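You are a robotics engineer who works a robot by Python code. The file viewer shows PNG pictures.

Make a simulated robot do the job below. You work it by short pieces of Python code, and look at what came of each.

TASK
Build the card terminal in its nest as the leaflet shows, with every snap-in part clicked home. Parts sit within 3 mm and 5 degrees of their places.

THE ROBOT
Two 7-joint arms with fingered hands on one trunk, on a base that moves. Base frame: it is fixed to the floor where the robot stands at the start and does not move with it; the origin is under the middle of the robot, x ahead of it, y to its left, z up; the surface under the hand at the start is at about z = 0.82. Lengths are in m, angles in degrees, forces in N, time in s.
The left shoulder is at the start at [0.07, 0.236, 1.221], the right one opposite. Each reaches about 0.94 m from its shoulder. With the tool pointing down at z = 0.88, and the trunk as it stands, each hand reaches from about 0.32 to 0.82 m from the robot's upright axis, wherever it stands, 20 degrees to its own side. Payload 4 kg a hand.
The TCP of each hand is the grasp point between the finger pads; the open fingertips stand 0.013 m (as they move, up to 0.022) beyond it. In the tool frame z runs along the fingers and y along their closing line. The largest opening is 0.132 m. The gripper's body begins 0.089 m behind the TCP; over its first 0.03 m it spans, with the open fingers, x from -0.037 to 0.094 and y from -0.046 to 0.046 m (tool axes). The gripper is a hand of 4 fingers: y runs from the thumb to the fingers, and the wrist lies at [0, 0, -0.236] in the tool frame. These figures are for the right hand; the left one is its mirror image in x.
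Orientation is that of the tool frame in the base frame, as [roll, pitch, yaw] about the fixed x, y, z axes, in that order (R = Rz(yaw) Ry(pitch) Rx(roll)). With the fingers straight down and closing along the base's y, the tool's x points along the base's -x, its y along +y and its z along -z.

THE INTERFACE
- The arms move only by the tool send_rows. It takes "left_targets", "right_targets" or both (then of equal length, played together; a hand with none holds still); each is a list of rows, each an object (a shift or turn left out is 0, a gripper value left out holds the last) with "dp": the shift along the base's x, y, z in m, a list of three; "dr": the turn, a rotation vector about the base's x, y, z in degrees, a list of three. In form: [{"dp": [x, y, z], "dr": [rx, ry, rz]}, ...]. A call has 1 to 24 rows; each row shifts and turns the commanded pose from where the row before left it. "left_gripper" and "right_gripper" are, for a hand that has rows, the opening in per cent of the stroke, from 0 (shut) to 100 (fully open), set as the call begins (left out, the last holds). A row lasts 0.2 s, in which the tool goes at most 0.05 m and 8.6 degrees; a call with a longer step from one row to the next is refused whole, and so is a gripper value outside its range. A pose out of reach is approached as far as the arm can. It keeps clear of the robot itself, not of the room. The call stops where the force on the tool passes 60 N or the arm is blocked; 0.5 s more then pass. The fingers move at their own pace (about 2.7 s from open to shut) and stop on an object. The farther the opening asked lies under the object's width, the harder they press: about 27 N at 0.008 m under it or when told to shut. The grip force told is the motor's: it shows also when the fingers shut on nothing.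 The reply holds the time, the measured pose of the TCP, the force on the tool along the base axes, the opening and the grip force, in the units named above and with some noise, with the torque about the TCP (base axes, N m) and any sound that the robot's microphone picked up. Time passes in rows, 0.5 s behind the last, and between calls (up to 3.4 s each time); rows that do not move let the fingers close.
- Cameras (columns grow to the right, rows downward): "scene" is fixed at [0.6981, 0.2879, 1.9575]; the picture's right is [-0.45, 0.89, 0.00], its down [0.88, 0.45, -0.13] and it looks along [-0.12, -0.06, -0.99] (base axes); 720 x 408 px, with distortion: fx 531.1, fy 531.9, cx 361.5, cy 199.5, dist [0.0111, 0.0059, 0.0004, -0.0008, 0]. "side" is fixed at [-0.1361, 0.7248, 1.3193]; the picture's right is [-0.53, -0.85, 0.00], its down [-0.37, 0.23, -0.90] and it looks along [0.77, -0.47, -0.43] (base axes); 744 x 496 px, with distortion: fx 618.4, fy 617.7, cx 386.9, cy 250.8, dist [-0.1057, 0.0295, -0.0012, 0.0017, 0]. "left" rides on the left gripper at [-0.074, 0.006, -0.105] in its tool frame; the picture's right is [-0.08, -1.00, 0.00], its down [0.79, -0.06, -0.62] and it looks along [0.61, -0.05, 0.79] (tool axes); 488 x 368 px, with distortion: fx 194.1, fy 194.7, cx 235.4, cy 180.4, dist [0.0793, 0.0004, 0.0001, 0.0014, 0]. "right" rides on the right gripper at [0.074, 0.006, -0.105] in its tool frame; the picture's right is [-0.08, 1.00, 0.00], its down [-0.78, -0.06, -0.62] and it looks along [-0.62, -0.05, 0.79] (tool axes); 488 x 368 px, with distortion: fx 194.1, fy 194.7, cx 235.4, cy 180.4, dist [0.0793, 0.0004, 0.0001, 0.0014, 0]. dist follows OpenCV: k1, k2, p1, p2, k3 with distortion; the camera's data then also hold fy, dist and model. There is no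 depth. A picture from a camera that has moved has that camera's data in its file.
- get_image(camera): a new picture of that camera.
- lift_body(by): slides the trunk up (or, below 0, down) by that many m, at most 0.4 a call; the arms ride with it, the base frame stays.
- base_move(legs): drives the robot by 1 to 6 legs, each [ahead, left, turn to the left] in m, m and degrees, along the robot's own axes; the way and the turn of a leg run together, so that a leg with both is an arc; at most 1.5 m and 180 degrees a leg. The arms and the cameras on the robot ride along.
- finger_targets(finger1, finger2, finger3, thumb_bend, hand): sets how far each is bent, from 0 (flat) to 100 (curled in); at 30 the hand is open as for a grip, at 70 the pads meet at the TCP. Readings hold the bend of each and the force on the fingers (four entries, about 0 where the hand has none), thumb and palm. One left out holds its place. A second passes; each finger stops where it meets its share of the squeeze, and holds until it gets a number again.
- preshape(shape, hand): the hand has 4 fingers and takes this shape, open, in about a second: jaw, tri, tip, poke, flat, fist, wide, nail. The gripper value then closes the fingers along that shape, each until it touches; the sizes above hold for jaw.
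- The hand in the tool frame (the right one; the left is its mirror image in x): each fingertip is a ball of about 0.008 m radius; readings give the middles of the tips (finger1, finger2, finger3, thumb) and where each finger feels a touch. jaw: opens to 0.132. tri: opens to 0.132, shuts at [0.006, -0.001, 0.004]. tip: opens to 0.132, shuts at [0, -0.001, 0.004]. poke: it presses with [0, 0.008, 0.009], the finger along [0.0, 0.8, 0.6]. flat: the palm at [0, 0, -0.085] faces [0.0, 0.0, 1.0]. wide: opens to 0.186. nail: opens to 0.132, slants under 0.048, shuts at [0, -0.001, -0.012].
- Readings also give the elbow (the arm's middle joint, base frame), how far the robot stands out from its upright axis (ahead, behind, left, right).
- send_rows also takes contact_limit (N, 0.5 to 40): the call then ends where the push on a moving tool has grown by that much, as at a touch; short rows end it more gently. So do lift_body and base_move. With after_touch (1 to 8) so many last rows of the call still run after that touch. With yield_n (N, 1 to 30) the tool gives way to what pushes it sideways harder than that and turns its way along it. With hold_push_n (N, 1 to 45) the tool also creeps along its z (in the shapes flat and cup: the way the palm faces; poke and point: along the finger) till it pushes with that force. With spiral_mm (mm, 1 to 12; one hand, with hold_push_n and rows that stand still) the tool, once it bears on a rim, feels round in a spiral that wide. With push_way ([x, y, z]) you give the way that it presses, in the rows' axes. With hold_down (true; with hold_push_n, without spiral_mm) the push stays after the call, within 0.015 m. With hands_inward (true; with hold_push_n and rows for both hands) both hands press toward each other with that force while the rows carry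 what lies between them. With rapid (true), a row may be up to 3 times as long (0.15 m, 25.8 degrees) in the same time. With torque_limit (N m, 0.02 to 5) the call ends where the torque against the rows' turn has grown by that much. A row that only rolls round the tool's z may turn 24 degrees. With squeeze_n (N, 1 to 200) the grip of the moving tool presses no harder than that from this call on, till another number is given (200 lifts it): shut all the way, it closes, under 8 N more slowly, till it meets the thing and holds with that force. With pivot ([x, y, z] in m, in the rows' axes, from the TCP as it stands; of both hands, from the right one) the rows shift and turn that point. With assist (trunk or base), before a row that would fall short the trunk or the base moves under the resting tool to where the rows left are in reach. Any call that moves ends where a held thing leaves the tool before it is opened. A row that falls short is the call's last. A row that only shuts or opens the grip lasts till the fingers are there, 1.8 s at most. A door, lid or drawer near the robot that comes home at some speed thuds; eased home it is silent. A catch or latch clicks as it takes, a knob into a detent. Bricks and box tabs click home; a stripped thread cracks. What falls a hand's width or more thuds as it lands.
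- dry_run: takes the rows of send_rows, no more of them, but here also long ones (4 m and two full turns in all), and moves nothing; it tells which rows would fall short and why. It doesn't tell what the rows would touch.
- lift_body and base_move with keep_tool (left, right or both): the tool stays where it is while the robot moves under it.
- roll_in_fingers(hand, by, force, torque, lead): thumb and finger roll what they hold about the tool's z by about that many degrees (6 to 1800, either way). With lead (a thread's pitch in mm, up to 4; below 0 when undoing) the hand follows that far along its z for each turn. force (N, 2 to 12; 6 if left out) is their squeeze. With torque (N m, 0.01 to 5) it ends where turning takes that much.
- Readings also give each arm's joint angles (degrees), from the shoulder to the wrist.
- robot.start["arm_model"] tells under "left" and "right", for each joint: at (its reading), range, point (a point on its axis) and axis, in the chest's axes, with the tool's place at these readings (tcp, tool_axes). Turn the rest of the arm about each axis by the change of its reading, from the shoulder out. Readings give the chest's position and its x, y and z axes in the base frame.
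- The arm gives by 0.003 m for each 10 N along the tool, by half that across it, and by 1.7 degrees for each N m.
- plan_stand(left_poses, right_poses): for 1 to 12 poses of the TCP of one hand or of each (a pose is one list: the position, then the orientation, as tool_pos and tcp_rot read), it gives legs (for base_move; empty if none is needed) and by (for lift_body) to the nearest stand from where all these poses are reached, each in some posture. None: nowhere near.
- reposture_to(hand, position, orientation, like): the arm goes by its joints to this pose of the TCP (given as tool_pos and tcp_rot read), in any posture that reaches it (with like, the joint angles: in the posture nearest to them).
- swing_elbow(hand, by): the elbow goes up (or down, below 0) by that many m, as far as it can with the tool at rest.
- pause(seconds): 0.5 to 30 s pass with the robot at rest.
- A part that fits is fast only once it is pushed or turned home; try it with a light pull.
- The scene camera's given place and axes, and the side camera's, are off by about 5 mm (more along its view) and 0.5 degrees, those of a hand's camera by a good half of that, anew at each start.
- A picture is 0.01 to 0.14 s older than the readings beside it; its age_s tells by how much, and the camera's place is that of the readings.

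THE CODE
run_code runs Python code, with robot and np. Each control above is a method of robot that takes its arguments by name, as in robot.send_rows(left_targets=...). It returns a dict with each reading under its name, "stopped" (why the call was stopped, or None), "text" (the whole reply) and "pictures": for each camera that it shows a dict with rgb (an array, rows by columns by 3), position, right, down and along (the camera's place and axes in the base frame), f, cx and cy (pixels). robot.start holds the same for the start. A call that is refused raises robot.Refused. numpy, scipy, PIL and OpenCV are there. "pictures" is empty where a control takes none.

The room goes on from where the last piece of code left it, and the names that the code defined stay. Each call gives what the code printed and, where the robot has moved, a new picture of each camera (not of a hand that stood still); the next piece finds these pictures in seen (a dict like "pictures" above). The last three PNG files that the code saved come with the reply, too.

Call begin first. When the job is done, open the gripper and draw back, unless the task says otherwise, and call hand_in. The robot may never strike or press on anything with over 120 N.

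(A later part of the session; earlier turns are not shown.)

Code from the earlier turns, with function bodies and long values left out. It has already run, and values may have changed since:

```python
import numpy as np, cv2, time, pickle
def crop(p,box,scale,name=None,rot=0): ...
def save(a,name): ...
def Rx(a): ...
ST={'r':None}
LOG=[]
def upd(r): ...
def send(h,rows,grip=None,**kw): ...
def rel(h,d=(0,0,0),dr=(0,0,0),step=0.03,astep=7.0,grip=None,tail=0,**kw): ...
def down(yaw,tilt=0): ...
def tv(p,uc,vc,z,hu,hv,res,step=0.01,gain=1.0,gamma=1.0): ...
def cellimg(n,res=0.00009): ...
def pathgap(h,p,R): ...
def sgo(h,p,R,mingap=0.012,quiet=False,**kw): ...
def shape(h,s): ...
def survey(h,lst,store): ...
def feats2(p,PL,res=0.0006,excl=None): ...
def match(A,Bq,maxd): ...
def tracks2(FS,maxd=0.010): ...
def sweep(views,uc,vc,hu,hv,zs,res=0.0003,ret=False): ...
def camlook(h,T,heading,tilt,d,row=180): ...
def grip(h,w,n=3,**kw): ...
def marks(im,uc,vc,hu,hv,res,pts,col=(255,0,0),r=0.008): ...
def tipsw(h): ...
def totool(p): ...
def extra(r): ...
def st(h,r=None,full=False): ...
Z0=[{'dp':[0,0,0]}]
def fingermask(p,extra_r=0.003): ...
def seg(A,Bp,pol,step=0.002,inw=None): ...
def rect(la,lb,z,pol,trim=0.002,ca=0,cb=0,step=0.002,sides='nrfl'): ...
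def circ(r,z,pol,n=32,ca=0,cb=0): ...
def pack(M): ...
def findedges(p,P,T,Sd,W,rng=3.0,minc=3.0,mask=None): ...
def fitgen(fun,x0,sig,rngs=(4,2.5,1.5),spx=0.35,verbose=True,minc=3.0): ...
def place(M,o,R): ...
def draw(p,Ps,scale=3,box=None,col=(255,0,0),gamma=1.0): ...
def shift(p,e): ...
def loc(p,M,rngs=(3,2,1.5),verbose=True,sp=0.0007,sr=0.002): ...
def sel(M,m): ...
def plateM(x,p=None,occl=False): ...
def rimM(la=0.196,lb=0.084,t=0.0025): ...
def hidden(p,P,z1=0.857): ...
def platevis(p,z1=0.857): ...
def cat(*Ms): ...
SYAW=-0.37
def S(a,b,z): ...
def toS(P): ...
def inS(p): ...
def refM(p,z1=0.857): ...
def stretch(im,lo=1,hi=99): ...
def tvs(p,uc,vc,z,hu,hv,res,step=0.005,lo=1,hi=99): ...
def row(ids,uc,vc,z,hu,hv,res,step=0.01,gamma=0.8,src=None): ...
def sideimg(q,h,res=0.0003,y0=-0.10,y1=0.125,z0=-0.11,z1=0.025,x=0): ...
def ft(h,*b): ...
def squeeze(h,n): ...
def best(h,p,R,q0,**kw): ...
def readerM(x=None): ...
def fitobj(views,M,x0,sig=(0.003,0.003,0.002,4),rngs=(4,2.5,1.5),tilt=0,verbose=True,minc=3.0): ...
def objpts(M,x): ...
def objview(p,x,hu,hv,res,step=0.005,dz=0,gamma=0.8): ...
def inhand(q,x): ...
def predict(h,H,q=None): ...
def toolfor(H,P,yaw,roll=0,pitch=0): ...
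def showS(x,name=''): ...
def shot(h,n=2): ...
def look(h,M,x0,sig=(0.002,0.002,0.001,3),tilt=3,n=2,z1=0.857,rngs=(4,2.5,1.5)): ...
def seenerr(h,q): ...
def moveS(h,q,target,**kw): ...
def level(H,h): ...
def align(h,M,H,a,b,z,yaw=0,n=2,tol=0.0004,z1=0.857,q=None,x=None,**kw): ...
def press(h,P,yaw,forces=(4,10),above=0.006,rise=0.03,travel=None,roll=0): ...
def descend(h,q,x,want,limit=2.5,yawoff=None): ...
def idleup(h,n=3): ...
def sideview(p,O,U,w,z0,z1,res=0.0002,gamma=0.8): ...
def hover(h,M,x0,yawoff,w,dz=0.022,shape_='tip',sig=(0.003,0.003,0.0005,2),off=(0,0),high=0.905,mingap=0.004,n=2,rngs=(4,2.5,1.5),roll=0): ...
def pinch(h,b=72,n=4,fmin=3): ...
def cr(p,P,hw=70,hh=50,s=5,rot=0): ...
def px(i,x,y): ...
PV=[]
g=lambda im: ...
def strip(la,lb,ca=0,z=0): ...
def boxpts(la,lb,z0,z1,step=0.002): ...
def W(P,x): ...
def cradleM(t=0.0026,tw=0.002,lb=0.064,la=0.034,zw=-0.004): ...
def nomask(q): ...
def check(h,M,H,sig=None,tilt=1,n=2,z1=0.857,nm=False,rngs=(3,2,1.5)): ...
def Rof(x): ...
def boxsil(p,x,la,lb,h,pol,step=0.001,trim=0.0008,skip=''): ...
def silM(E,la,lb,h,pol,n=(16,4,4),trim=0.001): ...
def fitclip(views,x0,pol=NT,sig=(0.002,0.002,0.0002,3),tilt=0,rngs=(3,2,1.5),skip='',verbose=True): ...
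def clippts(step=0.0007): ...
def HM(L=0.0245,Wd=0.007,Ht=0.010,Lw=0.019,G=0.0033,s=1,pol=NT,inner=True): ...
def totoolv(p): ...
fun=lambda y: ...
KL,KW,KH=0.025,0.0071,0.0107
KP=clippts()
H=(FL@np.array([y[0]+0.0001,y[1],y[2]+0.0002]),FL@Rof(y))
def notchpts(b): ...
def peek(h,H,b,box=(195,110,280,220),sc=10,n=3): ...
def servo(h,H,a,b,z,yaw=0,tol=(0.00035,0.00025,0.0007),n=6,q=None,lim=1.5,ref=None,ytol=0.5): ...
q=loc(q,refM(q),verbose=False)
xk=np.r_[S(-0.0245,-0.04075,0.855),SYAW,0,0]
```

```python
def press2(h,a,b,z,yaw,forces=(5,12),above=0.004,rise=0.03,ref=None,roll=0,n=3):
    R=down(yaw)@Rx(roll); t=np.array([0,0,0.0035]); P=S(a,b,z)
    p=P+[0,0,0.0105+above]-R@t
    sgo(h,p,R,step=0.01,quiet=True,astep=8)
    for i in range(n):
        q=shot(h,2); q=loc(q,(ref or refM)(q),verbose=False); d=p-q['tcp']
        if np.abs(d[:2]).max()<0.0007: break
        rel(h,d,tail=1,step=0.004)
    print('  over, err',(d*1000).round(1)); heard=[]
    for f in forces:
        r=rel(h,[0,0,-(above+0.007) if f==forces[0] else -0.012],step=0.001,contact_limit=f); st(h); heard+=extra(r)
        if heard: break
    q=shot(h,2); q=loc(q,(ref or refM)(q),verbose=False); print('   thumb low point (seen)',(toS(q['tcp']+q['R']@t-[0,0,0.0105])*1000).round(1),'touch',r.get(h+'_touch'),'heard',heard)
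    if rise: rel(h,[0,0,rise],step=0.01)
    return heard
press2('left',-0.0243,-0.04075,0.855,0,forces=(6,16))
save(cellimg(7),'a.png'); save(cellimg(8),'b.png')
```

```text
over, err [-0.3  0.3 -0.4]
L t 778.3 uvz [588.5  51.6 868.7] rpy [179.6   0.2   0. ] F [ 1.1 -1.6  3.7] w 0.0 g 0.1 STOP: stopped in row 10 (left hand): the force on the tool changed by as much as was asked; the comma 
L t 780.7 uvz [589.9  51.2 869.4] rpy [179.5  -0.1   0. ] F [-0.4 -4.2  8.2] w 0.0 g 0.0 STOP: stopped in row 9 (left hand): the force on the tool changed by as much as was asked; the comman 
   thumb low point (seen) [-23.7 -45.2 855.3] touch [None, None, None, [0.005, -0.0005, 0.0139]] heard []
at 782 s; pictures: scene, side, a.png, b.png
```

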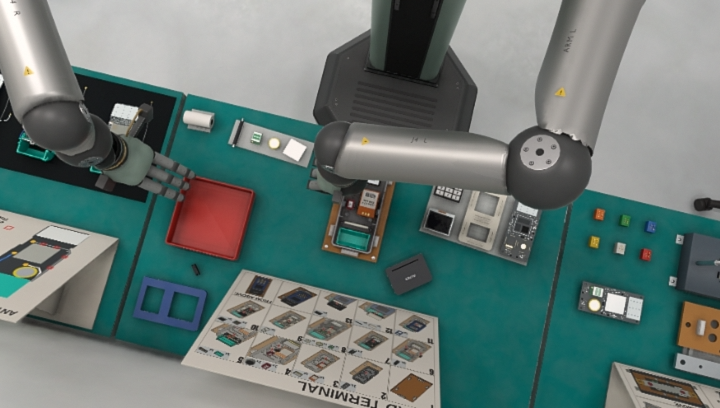

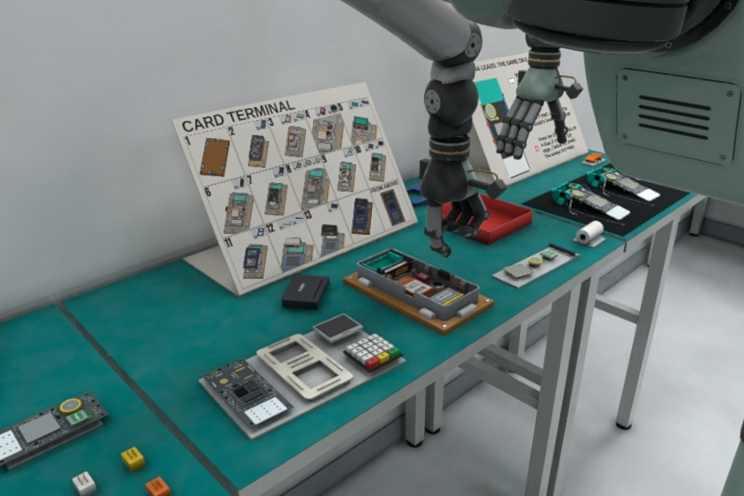

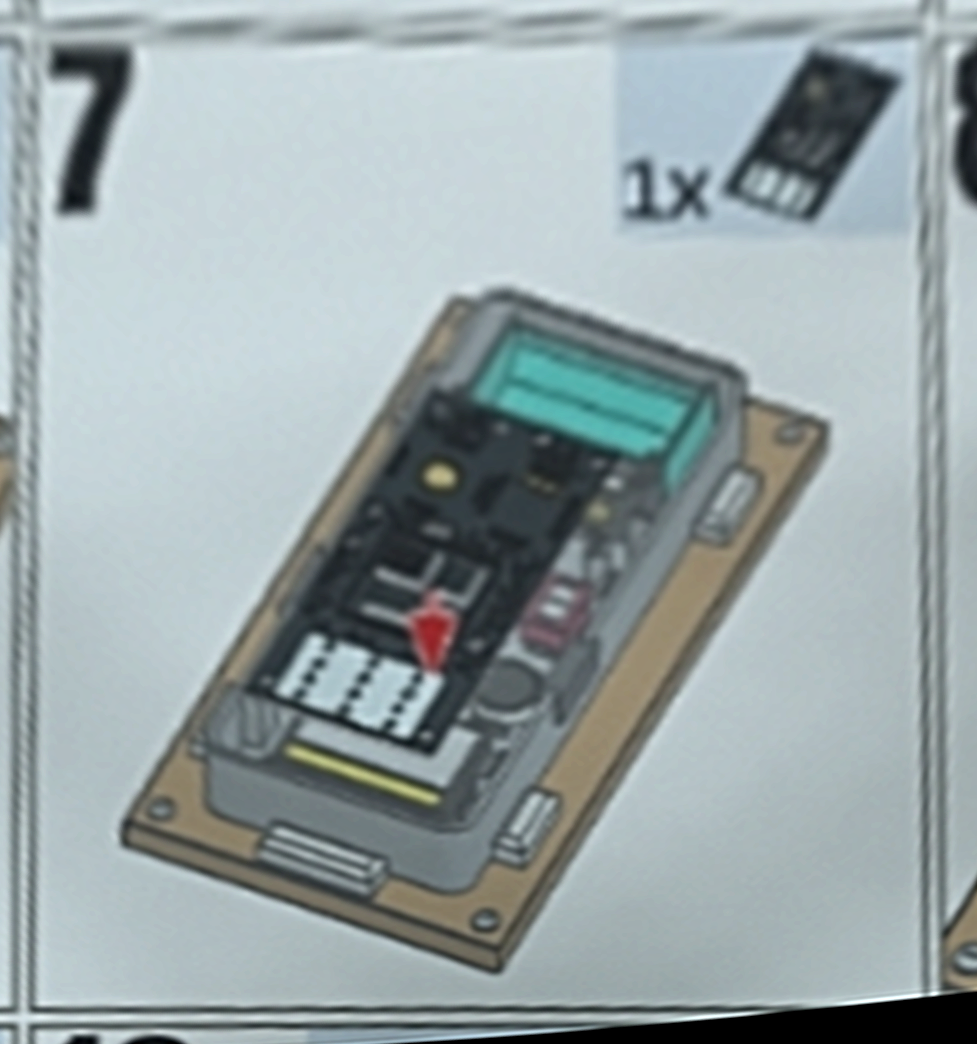

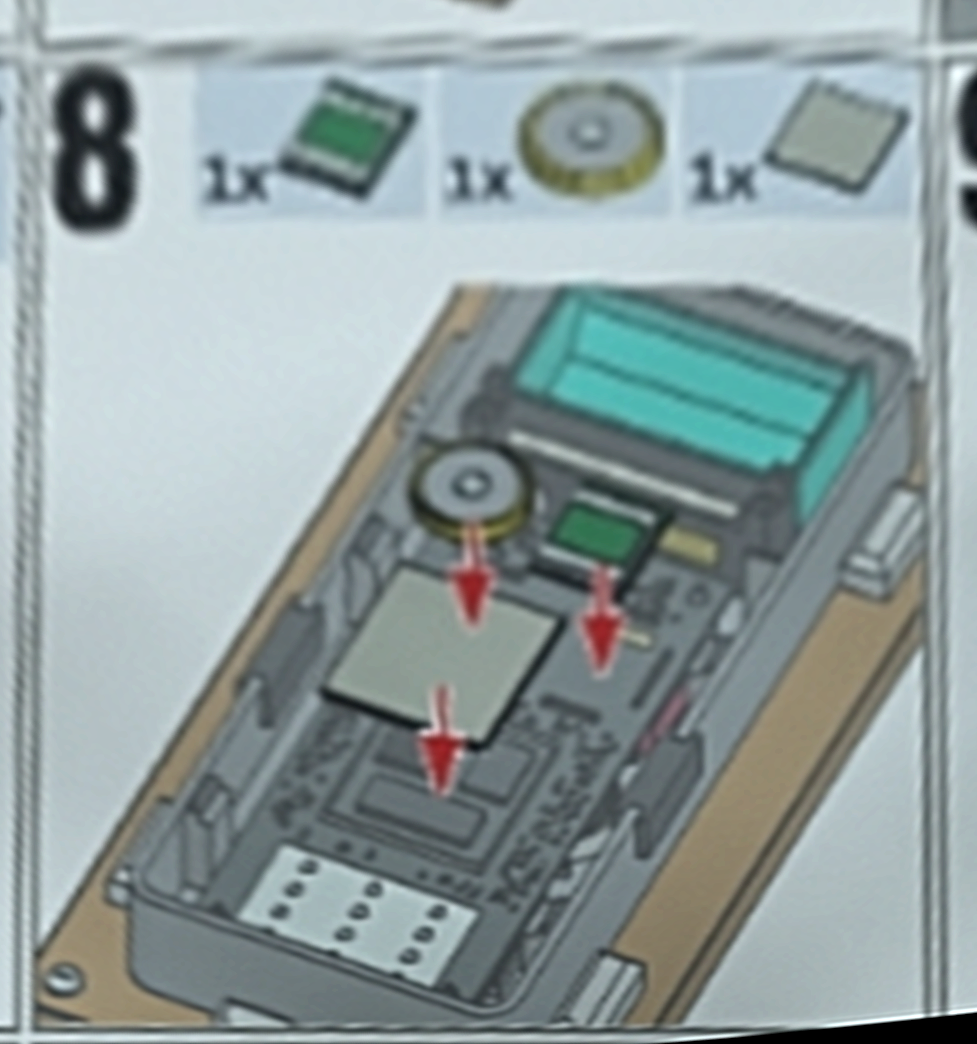

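```python
print([l for l in LOG if l[3]])
rel('left',[0,0,0.01]); shape('left','jaw'); ft('left',0,0,0,0)
sgo('left',S(-0.025,-0.03,0.885),down(-90),astep=8,step=0.02); q1=shot('left',3); q1=loc(q1,refM(q1))
sgo('left',S(-0.025,0.01,0.880),down(-90),astep=8,step=0.02); q2=shot('left',3); q2=loc(q2,refM(q2))
save(np.hstack([sideview(inS(p),[-0.045,-0.0372],[1,0],0.04,0.838,0.866,res=0.00006,gamma=0.6) for p in (q1,q2)]),'a.png')
```

```text
0, -330.0]"]), (74.4, 'left', None, ["left joints allow a turn about the tool's z of: [70.0, -270.0]"]), (76.6, 'left', None, ["left joints allow a turn about the tool's z of: [150.0, -200.0]"]), (79.2, 'left', None, ["left joints allow a turn about the tool's z of: [130.0, -220.0]"]), (80.9, 'left', None, ["left joints allow a turn about the tool's z of: [120.0, -250.0]"]), (84.0, 'left', None, ["left joints allow a turn about the tool's z of: [60.0, -300.0]"]), (87.0, 'left', None, ["left joints allow a turn about the tool's z of: [170.0, -190.0]"]), (89.0, 'left', None, ["left joints allow a turn about the tool's z of: [210.0, -140.0]"]), (90.9, 'left', None, ["left joints allow a turn about the tool's z of: [240.0, -120.0]"]), (92.5, 'left', None, ["left joints allow a turn about the tool's z of: [250.0, -120.0]"]), (94.3, 'left', None, ["left joints allow a turn about the tool's z of: [270.0, -90.0]"]), (96.3, 'left', None, ["left joints allow a turn about the tool's z of: [130.0, -80.0]"]), (98.5, 'left', None, ["left joints allow a turn about the tool's z of: [130.0, -100.0]"]), (99.7, 'left', None, ["left joints allow a turn about the tool's z of: [250.0, -100.0]"]), (102.6, 'left', None, ["left joints allow a turn about the tool's z of: [170.0, -210.0]"]), (104.2, 'left', None, ["left joints allow a turn about the tool's z of: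 [80.0, -180.0]"]), (105.9, 'left', None, ["left joints allow a turn about the tool's z of: [190.0, -180.0]"]), (107.5, 'left', None, ["left joints allow a turn about the tool's z of: [160.0, -210.0]"]), (110.2, 'left', None, ["left joints allow a turn about the tool's z of: [90.0, -280.0]"]), (111.9, 'left', None, ["left joints allow a turn about the tool's z of: [100.0, -260.0]"]), (115.6, 'left', None, ["left joints allow a turn about the tool's z of: [130.0, -210.0]"]), (117.4, 'right', None, ["right joints allow a turn about the tool's z of: [110.0, -230.0]"]), (118.9, 'right', None, ["right joints allow a turn about the tool's z of: [120.0, -230.0]"]), (120.6, 'right', None, ["right joints allow a turn about the tool's z of: [100.0, -250.0]"]), (123.3, 'right', None, ["right joints allow a turn about the tool's z of: [10.0, -340.0]"]), (124.8, 'right', None, ["right joints allow a turn about the tool's z of: [30.0, -310.0]"]), (127.3, 'right', None, ["right joints allow a turn about the tool's z of: [20.0, -340.0]"]), (129.0, 'right', None, ["right joints allow a turn about the tool's z of: [0.0, -360.0]"]), (132.2, 'right', None, ["right joints allow a turn about the tool's z of: [110.0, -260.0]"]), (134.2, 'right', None, ["right joints allow a turn about the tool's z of: [150.0, -210.0]"]), (136.2, 'right', None, ["right joints allow a turn about the tool's z of: [90.0, -280.0]"]), (139.0, 'right', None, ["right joints allow a turn about the tool's z of: [180.0, -190.0]"]), (140.8, 'right', None, ["right joints allow a turn about the tool's z of: [210.0, -140.0]"]), (142.8, 'right', None, ["right joints allow a turn about the tool's z of: [260.0, -90.0]"]), (145.1, 'right', None, ["right joints allow a turn about the tool's z of: [190.0, -170.0]"]), (148.1, 'right',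 None, ["right joints allow a turn about the tool's z of: [140.0, -220.0]"]), (149.3, 'right', None, ["right joints allow a turn about the tool's z of: [160.0, -220.0]"]), (150.8, 'right', None, ["right joints allow a turn about the tool's z of: [130.0, -250.0]"]), (152.7, 'right', None, ["right joints allow a turn about the tool's z of: [190.0, -190.0]"]), (155.6, 'right', None, ["right joints allow a turn about the tool's z of: [200.0, -150.0]"]), (158.2, 'left', None, ["left joints allow a turn about the tool's z of: [170.0, -190.0]"]), (160.7, 'right', None, ["right joints allow a turn about the tool's z of: [200.0, -170.0]"]), (163.7, 'left', None, ["left joints allow a turn about the tool's z of: [170.0, -190.0]"]), (165.8, 'left', None, ["left joints allow a turn about the tool's z of: [170.0, -190.0]"]), (167.8, 'left', None, ["left joints allow a turn about the tool's z of: [170.0, -190.0]"]), (170.0, 'left', None, ["left joints allow a turn about the tool's z of: [170.0, -190.0]"]), (172.3, 'left', None, ["left joints allow a turn about the tool's z of: [170.0, -190.0]"]), (175.6, 'left', None, ["left joints allow a turn about the tool's z of: [170.0, -190.0]"]), (178.0, 'left', None, ["left joints allow a turn about the tool's z of: [170.0, -190.0]"]), (179.8, 'left', None, ["left joints allow a turn about the tool's z of: [170.0, -190.0]"]), (181.8, 'left', None, ["left joints allow a turn about the tool's z of: [170.0, -190.0]"]), (184.1, 'left', None, ["left joints allow a turn about the tool's z of: [170.0, -190.0]"]), (186.3, 'right', None, ["right joints allow a turn about the tool's z of: [190.0, -160.0]"]), (188.7, 'left', None, ["left joints allow a turn about the tool's z of: [170.0, -190.0]"]), (191.4, 'left', None, ["left joints allow a turn about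 the tool's z of: [50.0, -300.0]"]), (193.5, 'left', None, ["left joints allow a turn about the tool's z of: [30.0, -340.0]"]), (194.7, 'left', None, ["left joints allow a turn about the tool's z of: [30.0, -340.0]"]), (195.3, 'left', None, ["left joints allow a turn about the tool's z of: [30.0, -350.0]"]), (197.4, 'left', None, ["left joints allow a turn about the tool's z of: [30.0, -340.0]"]), (199.6, 'left', None, ["left joints allow a turn about the tool's z of: [30.0, -340.0]"]), (201.2, 'left', None, ["left joints allow a turn about the tool's z of: [30.0, -350.0]"]), (204.4, 'left', None, ["left joints allow a turn about the tool's z of: [50.0, -300.0]"]), (207.8, 'left', None, ["left joints allow a turn about the tool's z of: [80.0, -280.0]"]), (208.9, 'left', None, ["left joints allow a turn about the tool's z of: [80.0, -280.0]"]), (210.6, 'right', None, ["right joints allow a turn about the tool's z of: [200.0, -170.0]"]), (211.2, 'left', None, ["left joints allow a turn about the tool's z of: [80.0, -280.0]"]), (213.4, 'left', "stopped in row 8 (left hand): the force on the tool changed by as much as was asked; the commanded pose now lies on the row's line, as far along as the tool got", ["left joints allow a turn about the tool's z of: [80.0, -280.0]", "stopped in row 8 (left hand): the force on the tool changed by as much as was asked; the commanded pose now lies on the row's line, as far along as the tool got"]), (320.4, 'right', "stopped in row 5 (right hand): the force on the tool changed by as much as was asked; the commanded pose now lies on the row's line, as far along as the tool got", ['heard: snap']), (371.9, 'right', "stopped in row 12 (right hand): the force on the tool changed by as much as was asked; the commanded pose now lies on the row's line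, as far along as the tool got", ['heard: snap']), (441.3, 'right', "stopped in row 9 (right hand): the force on the tool changed by as much as was asked; the commanded pose now lies on the row's line, as far along as the tool got", ['heard: snap']), (541.3, 'right', "stopped in row 9 (right hand): the force on the tool changed by as much as was asked; the commanded pose now lies on the row's line, as far along as the tool got", ['heard: snap']), (651.3, 'right', "stopped in row 9 (right hand): the force on the tool changed by as much as was asked; the commanded pose now lies on the row's line, as far along as the tool got", ['heard: snap']), (698.6, 'left', "stopped in row 8 (left hand): the force on the tool changed by as much as was asked; the commanded pose now lies on the row's line, as far along as the tool got", ['heard: snap'])]
L t 786.9 uvz [588.2  65.4 885.2] rpy [179.9   0.  -90. ] F [0.1 0.8 1.1] w 0.184 g 0.1  
  fit n 353 inl 0.88 med 0.20
  loc mm [ 0.36  0.06 -0.25] deg [-0.06 -0.    0.02] sd [0.14 0.06 0.1 ]
L t 788.0 uvz [590.7 103.9 879.4] rpy [179.9   0.  -89.9] F [-0.3  0.2  0. ] w 0.184 g 0.0  
  fit n 338 inl 0.99 med 0.18
  loc mm [0.13 0.75 0.62] deg [-0.06 -0.    0.05] sd [0.15 0.07 0.11]
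at 788 s; pictures: scene, left, side, a.png
```

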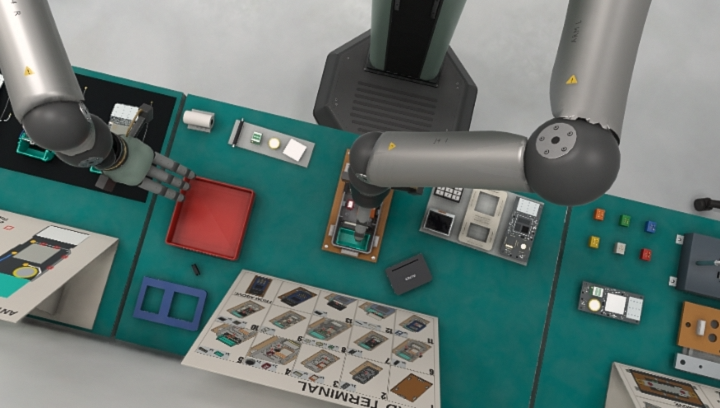

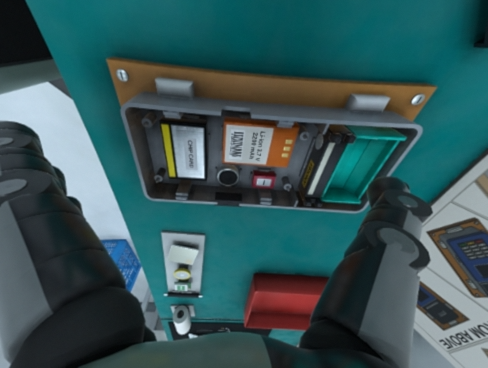

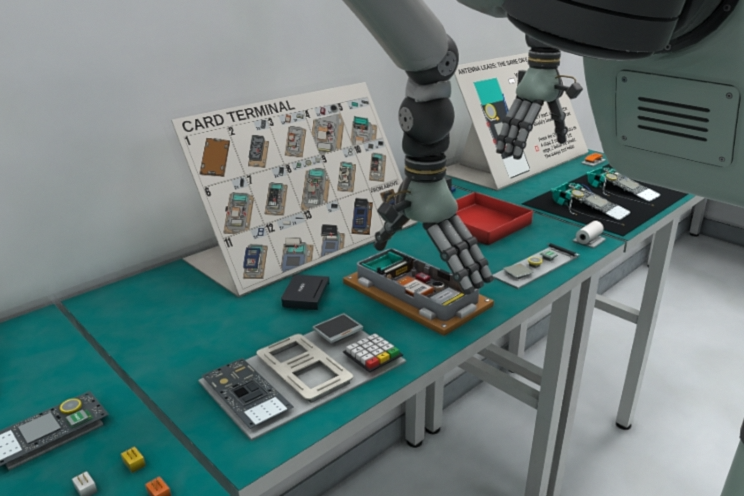

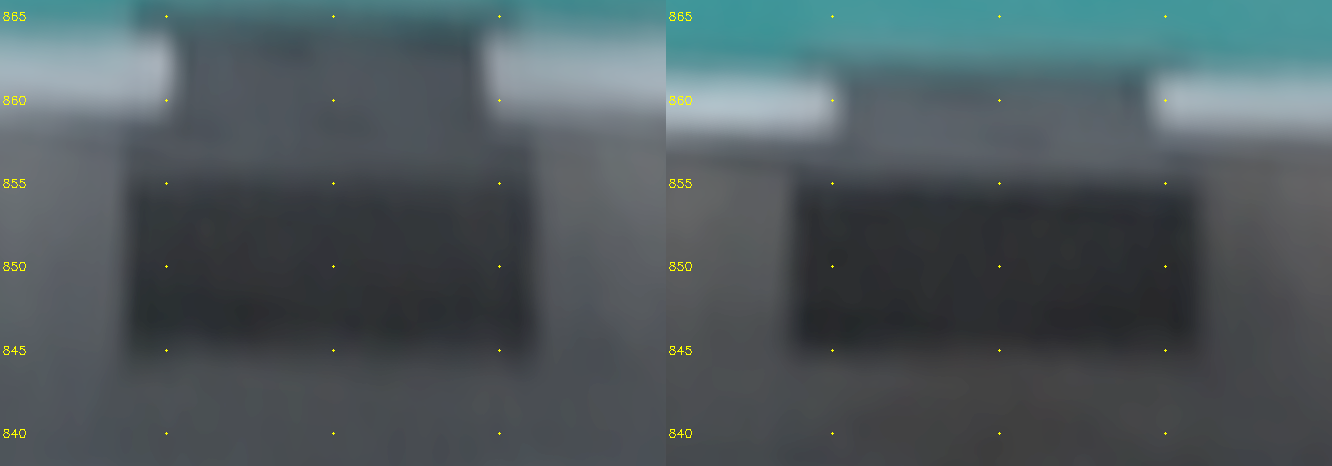

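```python
LOG[:]=[l for l in LOG if any('heard' in s for s in l[3])]
rel('left',[0,0,0.025]); shape('left','poke'); upd(robot.pause(seconds=0.6))
sgo('left',S(-0.0243,-0.04,0.90),down(0)@Rx(0),astep=8,quiet=True)
press2('left',-0.0245,-0.0392,0.855,0,forces=(22,),above=0.002)
```

```text
over, err [ 0.  -0.2  0. ]
L t 797.5 uvz [588.2  55.8 868. ] rpy [180.   -0.2  -0.3] F [ 0.1  1.8 15.4] w 0.0002 g 0.0  
   thumb low point (seen) [-24.9 -40.2 854.1] touch [None, None, None, [-0.0065, 0.0071, 0.0128]] heard []
at 800 s; pictures: scene, left, side
```

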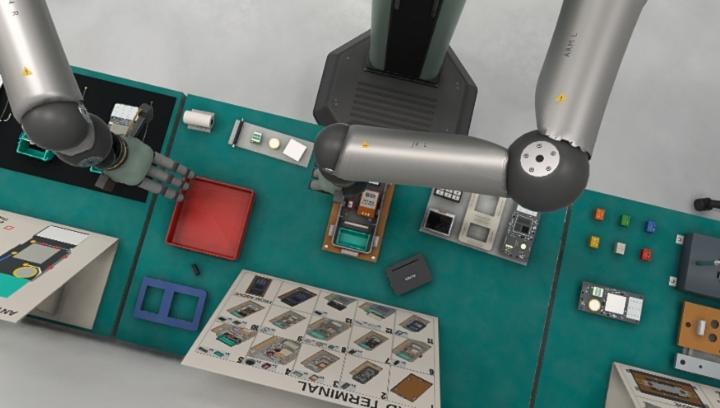

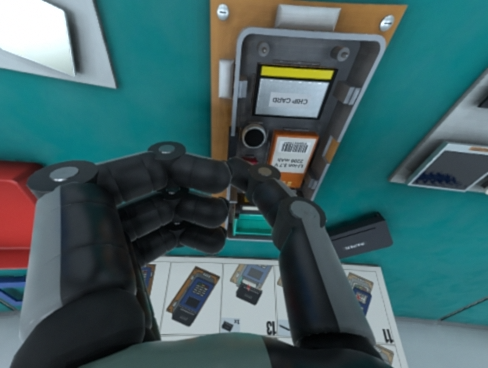

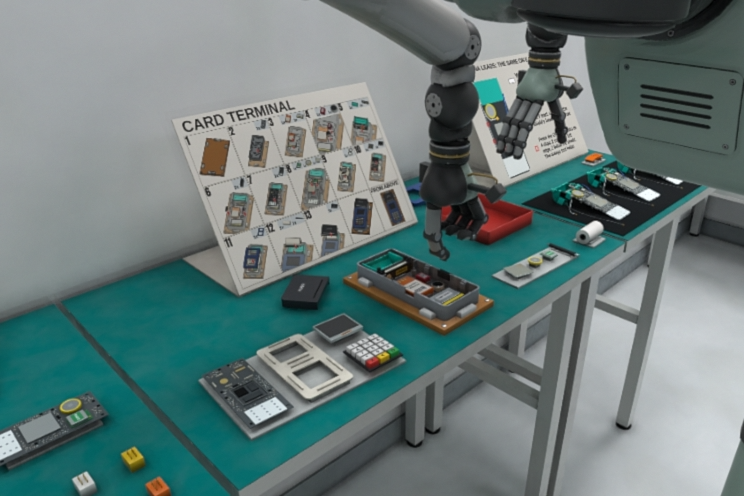

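```python
rel('left',[0,0,0.04]); sgo('left',[0.66,0.40,0.97],down(-60),astep=8,quiet=True); shape('left','jaw')
x2=fitclip([nomask(p) for p in PV],[0.823,-0.213,0.831,38],sig=(0.003,0.003,0.0003,5),rngs=(4,2.5,1.5),skip='b')
sgo('right',[0.78,-0.26,0.94],down(230),astep=8,quiet=True)
sgo('right',[0.80,-0.25,0.93],down(300),astep=8,quiet=True)
shape('right','nail'); grip('right',0.022,n=2)
sgo('right',[0.826,x2[1],0.92],down(360),astep=8)
sgo('right',[0.826,x2[1],0.868],down(360),step=0.012); st('right',full=True)
q=shot('right',3); x=fitclip([nomask(q)],x2,skip='b'); print((inhand(q,x)[0]*1000).round(2))
save(draw(q,W(KP,x),scale=8,box=(180,90,290,200),gamma=0.6),'a.png')
save(tv(q,0.825,-0.25,0.83,0.07,0.11,0.00025),'b.png')
```

```text
fit n 193 inl 0.80 med 0.34
  clip mm [ 826.32 -212.84  831.16] yaw,roll,pitch [40.18 -0.   -0.  ] sd [0.2  0.17 0.25] [0.45 0.   0.  ]
R t 816.3 uvz [ 826.4 -212.6  920.4] rpy [180.    0.2   0. ] F [ 0.7  0.7 -0.2] w 0.0224 g 0.0  
R t 817.9 uvz [ 824.4 -214.2  866. ] rpy [-179.8   -0.1   -0.1] F [-0.3 -1.2  0.8] w 0.0224 g 0.1  
R t 817.9 uvz [ 824.4 -214.2  866. ] rpy [-179.8   -0.1   -0.1] F [-0.3 -1.2  0.8] w 0.0224 g 0.1  
   q [87.9, 23.4, -127.3, 48.5, -58.0, 22.5, -147.8] ff [0.1, 0.0, 0.0, 0.1, 0.0, 0.1] tips [[22.2, 101.0, -9.8], [0.1, 19.5, -10.2], [-23.0, 99.5, -10.2], [0.2, -21.0, -12.0]] T [0.03, 0.01, 0.01]
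  fit n 40 inl 0.85 med 0.18
  clip mm [ 826.11 -212.83  831.15] yaw,roll,pitch [40.39 -0.   -0.  ] sd [0.32 0.23 0.2 ] [1.12 0.   0.  ]
[ 0.4  -0.33 35.67]
at 818 s; pictures: scene, right, left, side, a.png, b.png
```

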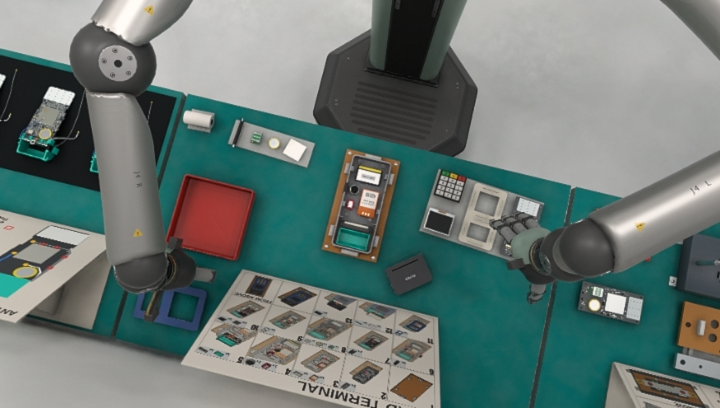

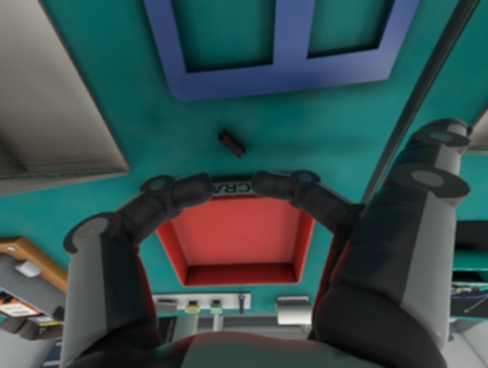

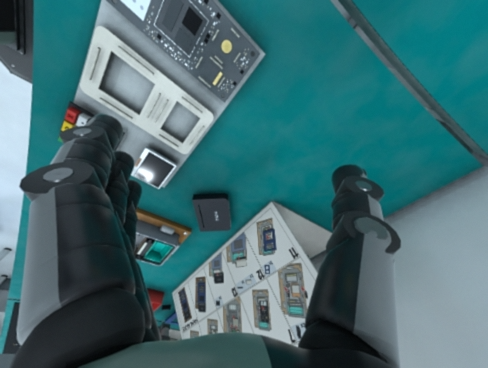

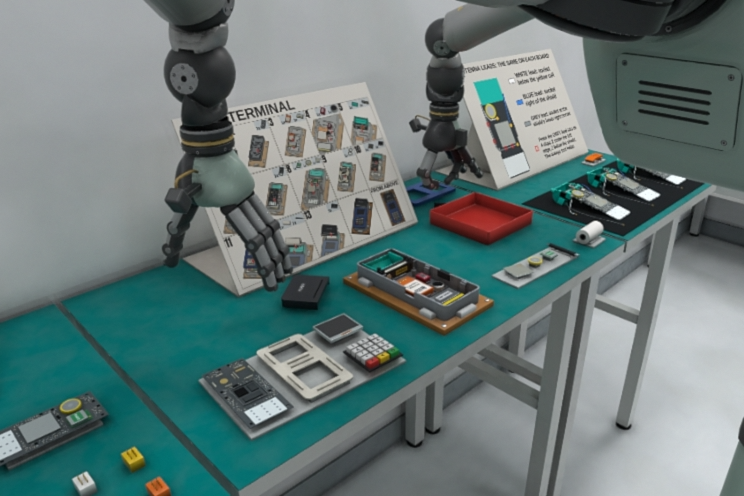

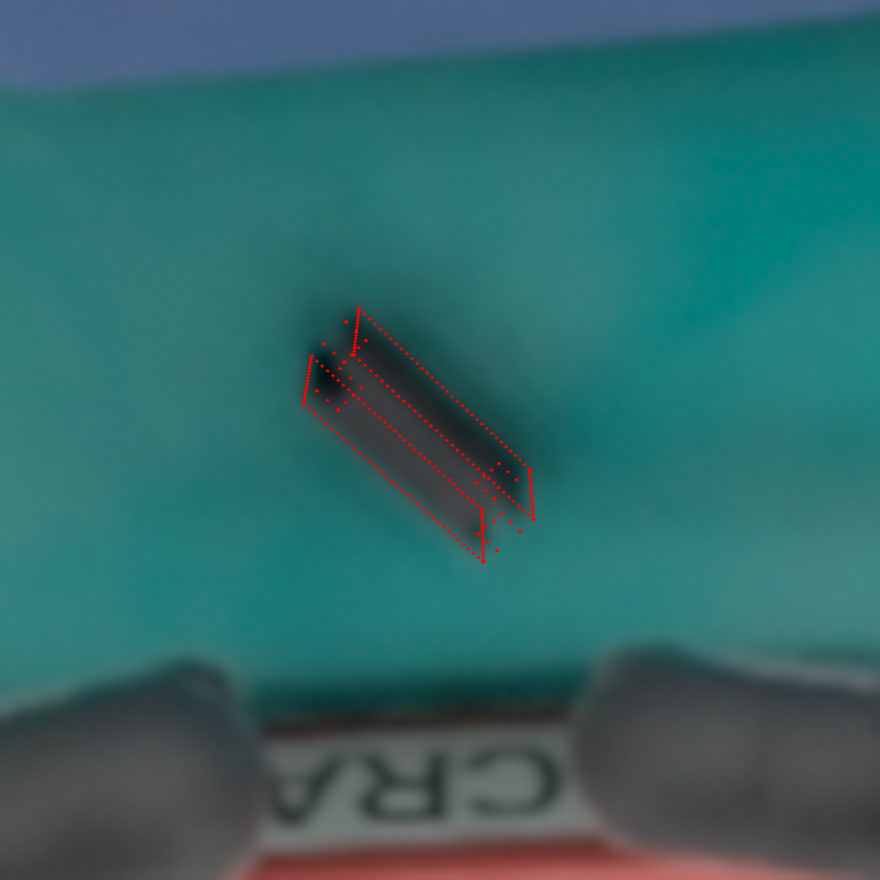

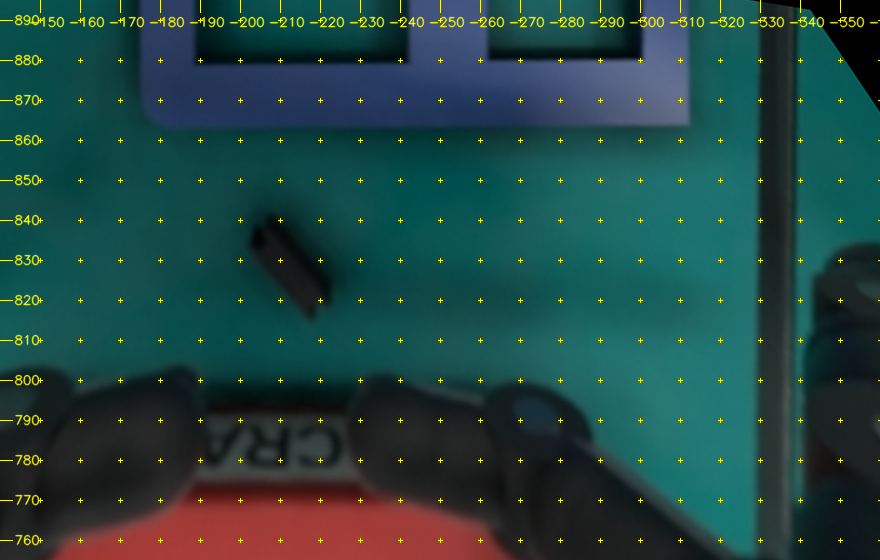

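```python
descend('right',q,x,[0,-0.0003,-0.0115])
q=shot('right',2); x=fitclip([nomask(q)],x,skip='b'); print((inhand(q,x)[0]*1000).round(2))
d=x[:3]-q['R']@np.array([0,-0.0003,0])-q['tcp']; d[2]=0
if np.abs(d).max()>0.0008: rel('right',d,tail=1)
r=rel('right',[0,0,-0.006],step=0.001,contact_limit=1.5); st('right')
ims=[g(crop(shot('right',1),(185,140,285,230),4.5))]
for w in (0.017,0.013):
    grip('right',w,n=3,squeeze_n=3); st('right',full=True); ims.append(g(crop(shot('right',1),(185,140,285,230),4.5)))
save(np.hstack(ims),'a.png')
```

```text
R t 823.0 uvz [ 825.6 -213.5  820.9] rpy [-179.8    0.    -0.2] F [0.1 0.2 0.1] w 0.0224 g 0.1  
  fit n 34 inl 0.91 med 0.11
  clip mm [ 825.59 -211.91  831.15] yaw,roll,pitch [40.53 -0.   -0.  ] sd [0.38 0.27 0.2 ] [1.06 0.   0.  ]
[ -0.87  -0.32 -10.05]
R t 825.1 uvz [ 826.4 -212.5  816.7] rpy [-179.8    0.    -0.2] F [-0.2  0.6  0.3] w 0.0227 g 0.1 STOP: stopped in row 6 (right hand): the force on the tool changed by as much as was asked; the comma 
R t 827.1 uvz [ 824.2 -212.5  817.5] rpy [-179.8    0.    -0.2] F [0.2 0.4 0. ] w 0.0175 g 0.1  
   q [81.4, 19.4, -129.3, 39.7, -53.6, 24.8, -148.5] ff [0.0, 0.1, 0.1, 0.0, 0.0, 0.0] tips [[23.4, 103.2, -12.5], [0.0, 15.9, -11.2], [-22.9, 100.7, -11.2], [-0.9, -17.2, -12.3]] T [0.01, 0.01, -0.01]
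R t 828.4 uvz [ 824.7 -214.2  819.4] rpy [179.6   0.   -0.1] F [ 0.1 -0.8  1. ] w 0.0109 g 0.0  
   q [81.5, 19.2, -129.5, 39.7, -53.9, 24.6, -148.4] ff [0.8, 0.0, 1.0, 0.0, 0.1, 0.1] tips [[23.4, 96.6, -7.8], [0.0, 12.1, -12.2], [-23.6, 98.4, -7.9], [0.0, -15.2, -12.9]] T [-0.2, -0.05, 0.03]
at 829 s; pictures: scene, right, side, a.png
```

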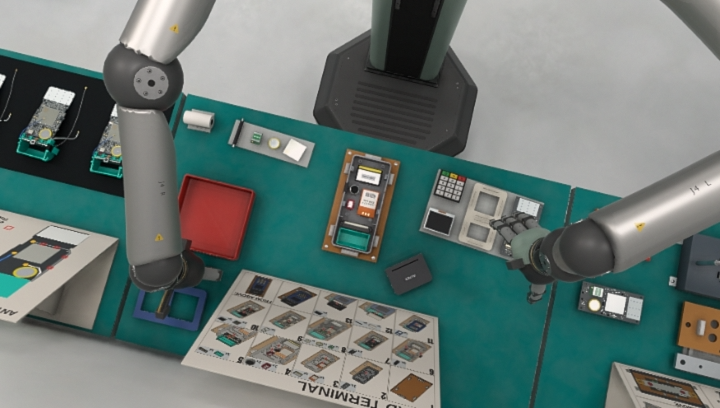

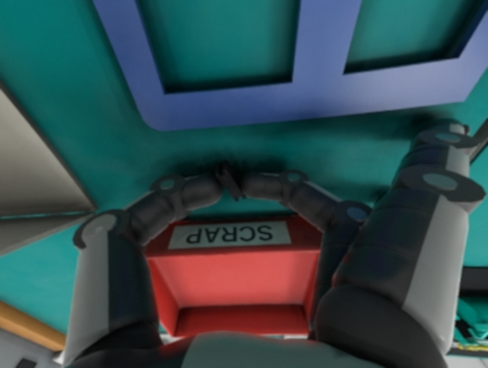

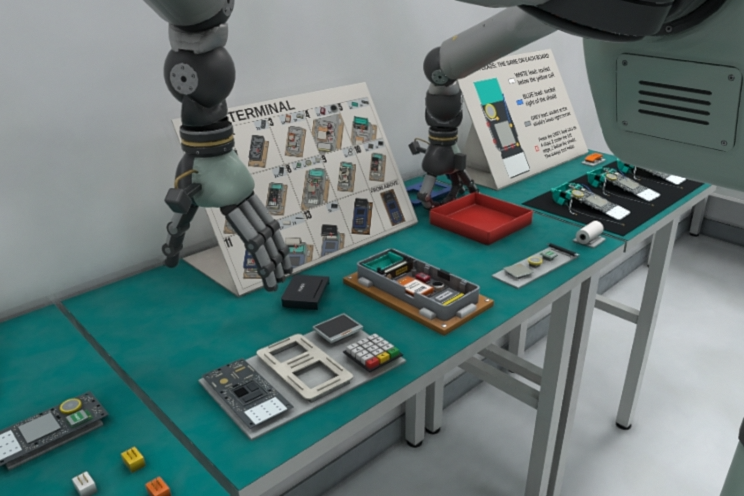

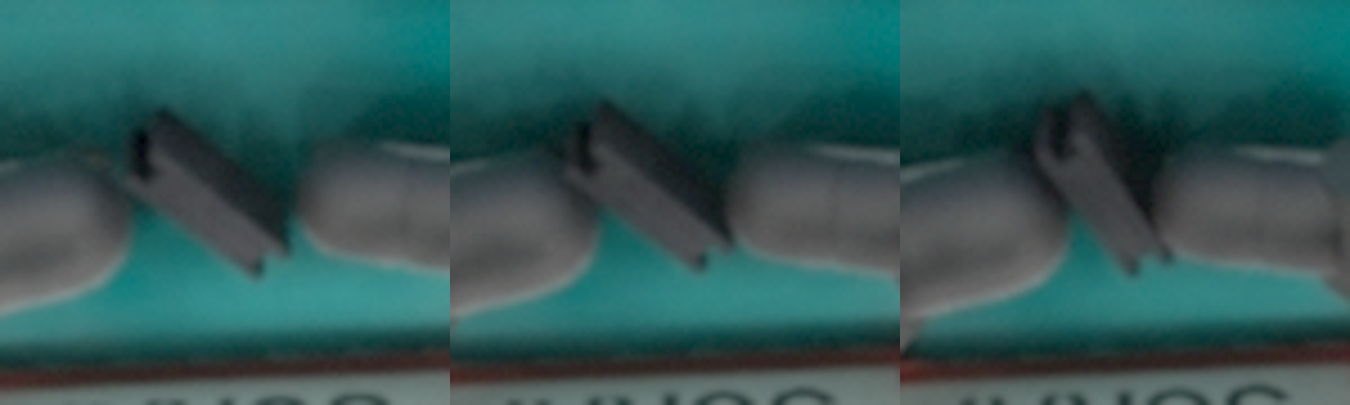

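```python
grip('right',0.007,n=3,squeeze_n=3); st('right',full=True); ims=[g(crop(shot('right',1),(185,140,285,230),4.5))]
grip('right',0.020,n=4); squeeze('right',200); st('right',full=True)
rel('right',[0,0,0.003],step=0.002)
q=shot('right',3); x=fitclip([nomask(q)],np.r_[x[:3],5],skip='b',sig=(0.002,0.002,0.0002,10),rngs=(5,3,1.5)); print((inhand(q,x)[0]*1000).round(2))
ims.append(draw(q,W(KP,x),scale=4.5,box=(185,140,285,230),gamma=0.6))
save(np.hstack(ims),'a.png')
```

```text
R t 830.1 uvz [ 824.8 -214.5  819.6] rpy [179.6   0.   -0.1] F [-0.8 -2.   3.6] w 0.006 g 1.2  
   q [81.5, 19.3, -129.5, 39.7, -53.8, 24.6, -148.4] ff [1.8, 1.2, 1.0, 0.1, 1.2, 0.1] tips [[22.8, 97.1, -6.3], [0.3, 9.4, -11.0], [-23.5, 96.5, -8.2], [1.0, -12.5, -12.8]] T [-0.25, -0.05, 0.02]
R t 832.7 uvz [ 824.4 -213.1  817.8] rpy [180.   -0.1  -0.1] F [0.6 1.5 0.4] w 0.0199 g 0.1  
   q [81.4, 19.4, -129.3, 39.7, -53.6, 24.9, -148.5] ff [0.0, 0.1, 0.1, 0.1, 0.1, 0.1] tips [[23.5, 100.9, -11.3], [0.2, 17.7, -11.0], [-22.6, 101.0, -9.7], [-0.3, -19.6, -12.9]] T [-0.03, 0.02, 0.01]
  fit n 23 inl 0.91 med 0.11
  clip mm [ 825.54 -212.18  831.14] yaw,roll,pitch [ 5.87  0.   -0.  ] sd [1.06 0.14 0.2 ] [0.91 0.   0.  ]
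[  0.95  -0.07 -11.  ]
at 834 s; pictures: scene, right, side, a.png
```

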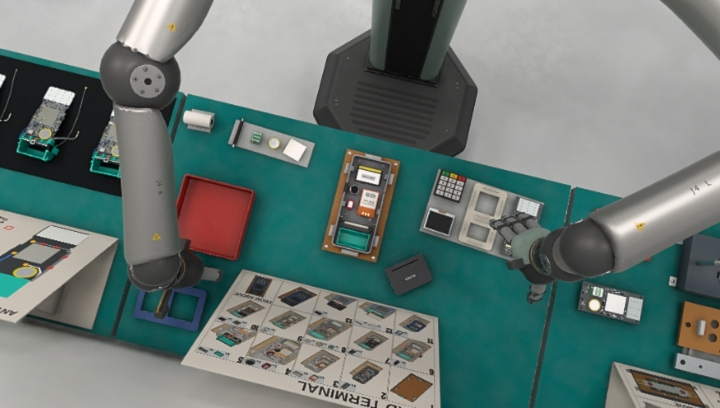

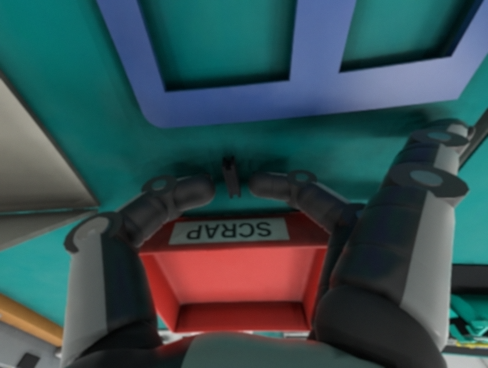

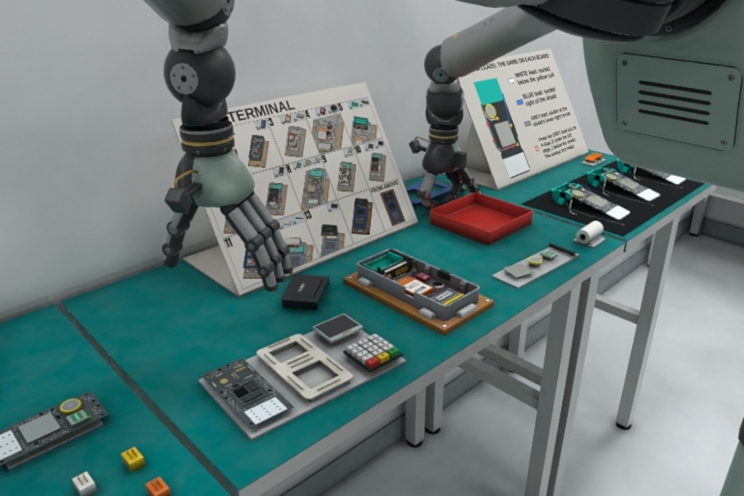

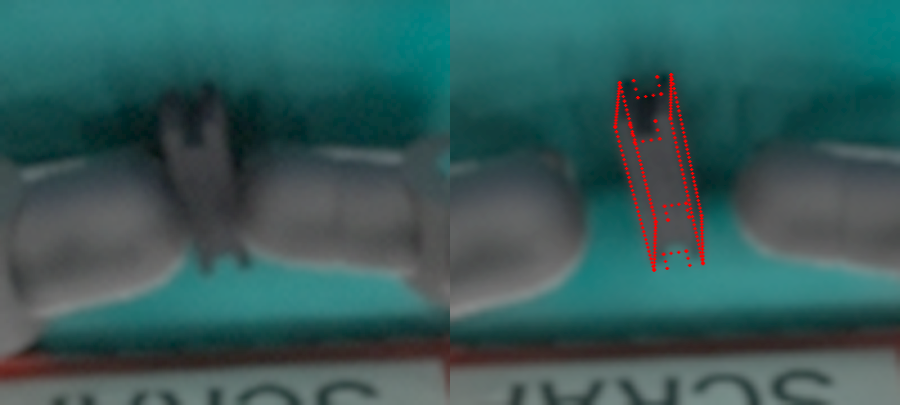

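```python
d=x[:3]-q['R']@np.array([0,-0.0003,0])-q['tcp']; d[2]=0
rel('right',d,(0,0,2),tail=1)
r=rel('right',[0,0,-0.006],step=0.001,contact_limit=2); st('right')
r=send('right',Z0*3,hold_push_n=2); st('right')
r=send('right',Z0*4,grip=0,squeeze_n=5,hold_push_n=2); st('right',full=True); print(r['right_touch'])
idleup('right')
q0=shot('right',2)
rel('right',[0,0,0.008],step=0.002); st('right',full=True); print(ST['r']['right_touch'])
q=shot('right',4); qt=totoolv(q)
fun=lambda y:[(qt,)+place(HM(KL,KW,KH,0.0192,s=-1),y[:3],Rof(y))]
ztab=0.8202-q0['tcp'][2]; print('table z in tool at pick',ztab)
y,sd=fitgen(fun,[0.0,0.001,0.0146,0,0,0],[0.002,0.002,0.0005,3,6,3],rngs=(4,2.5,1.5),spx=0.2); print(y.round(5),sd.round(5))
save(np.hstack([g(crop(q0,(200,150,265,220),10)),draw(qt,[W(KP,y[:6])],scale=10,box=(200,150,265,220),gamma=0.6)]),'a.png')
```

```text
R t 836.0 uvz [ 826.9 -213.5  817.1] rpy [180.    0.    2.1] F [ 0.6 -1.3  1.1] w 0.0201 g 0.0 STOP: stopped in row 6 (right hand): the force on the tool changed by as much as was asked; the comma 
R t 836.8 uvz [ 826.5 -213.9  817.2] rpy [180.   -0.1   2.1] F [-0.4 -0.2  2.6] w 0.0201 g 0.1  
R t 838.3 uvz [ 825.7 -216.1  817. ] rpy [179.7  -0.1   2.2] F [-0.4 -1.8  3.8] w 0.0037 g 5.0  
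   q [81.4, 18.6, -130.7, 38.6, -53.2, 25.9, -150.3] ff [2.2, 3.5, 1.6, 0.0, 3.5, 0.0] tips [[23.2, 97.8, -7.8], [0.3, 7.7, -11.2], [-23.1, 97.8, -8.9], [-0.3, -13.6, -12.4]] T [-0.33, -0.08, 0.04]
[[0.0231, 0.0977, -0.0015], [0.0001, 0.0025, -0.0102], [-0.0216, 0.0981, -0.0023], [-0.0003, -0.0053, -0.0129]]
R t 840.1 uvz [ 826.  -212.9  816.8] rpy [-179.9   -0.1    2.2] F [0.2 0.5 2.1] w 0.1011 g 4.4  
   q [81.3, 18.7, -130.6, 38.5, -53.0, 26.2, -150.4] ff [0.5, 5.2, 0.0, 0.0, 4.0, 0.1] tips [[24.0, 100.2, -11.7], [0.3, 7.7, -11.2], [-23.2, 103.3, -13.8], [-0.3, -13.6, -12.4]] T [-0.06, 0.01, 0.01]
R t 841.3 uvz [ 826.4 -213.2  825. ] rpy [-179.9   -0.1    2.2] F [-0.   0.4 -0.4] w 0.1007 g 3.6  
   q [82.5, 19.6, -130.1, 40.6, -53.7, 25.5, -150.2] ff [0.0, 3.7, 0.0, 0.0, 3.7, 0.0] tips [[23.1, 100.0, -11.1], [0.3, 7.7, -11.2], [-23.2, 103.3, -13.8], [-0.3, -13.6, -12.4]] T [0.01, 0.03, 0.03]
[None, [0.0002, 0.0022, -0.0104], None, [0.0, -0.005, -0.0118]]
table z in tool at pick 0.003083004648280152
  fit n 39 inl 0.79 med 0.09
[-0.0003  0.0013  0.0145  0.7834  0.6685  0.232 ] [0.0004 0.0001 0.0004 0.749  3.0736 1.0285]
at 841 s; pictures: scene, right, side, a.png
```

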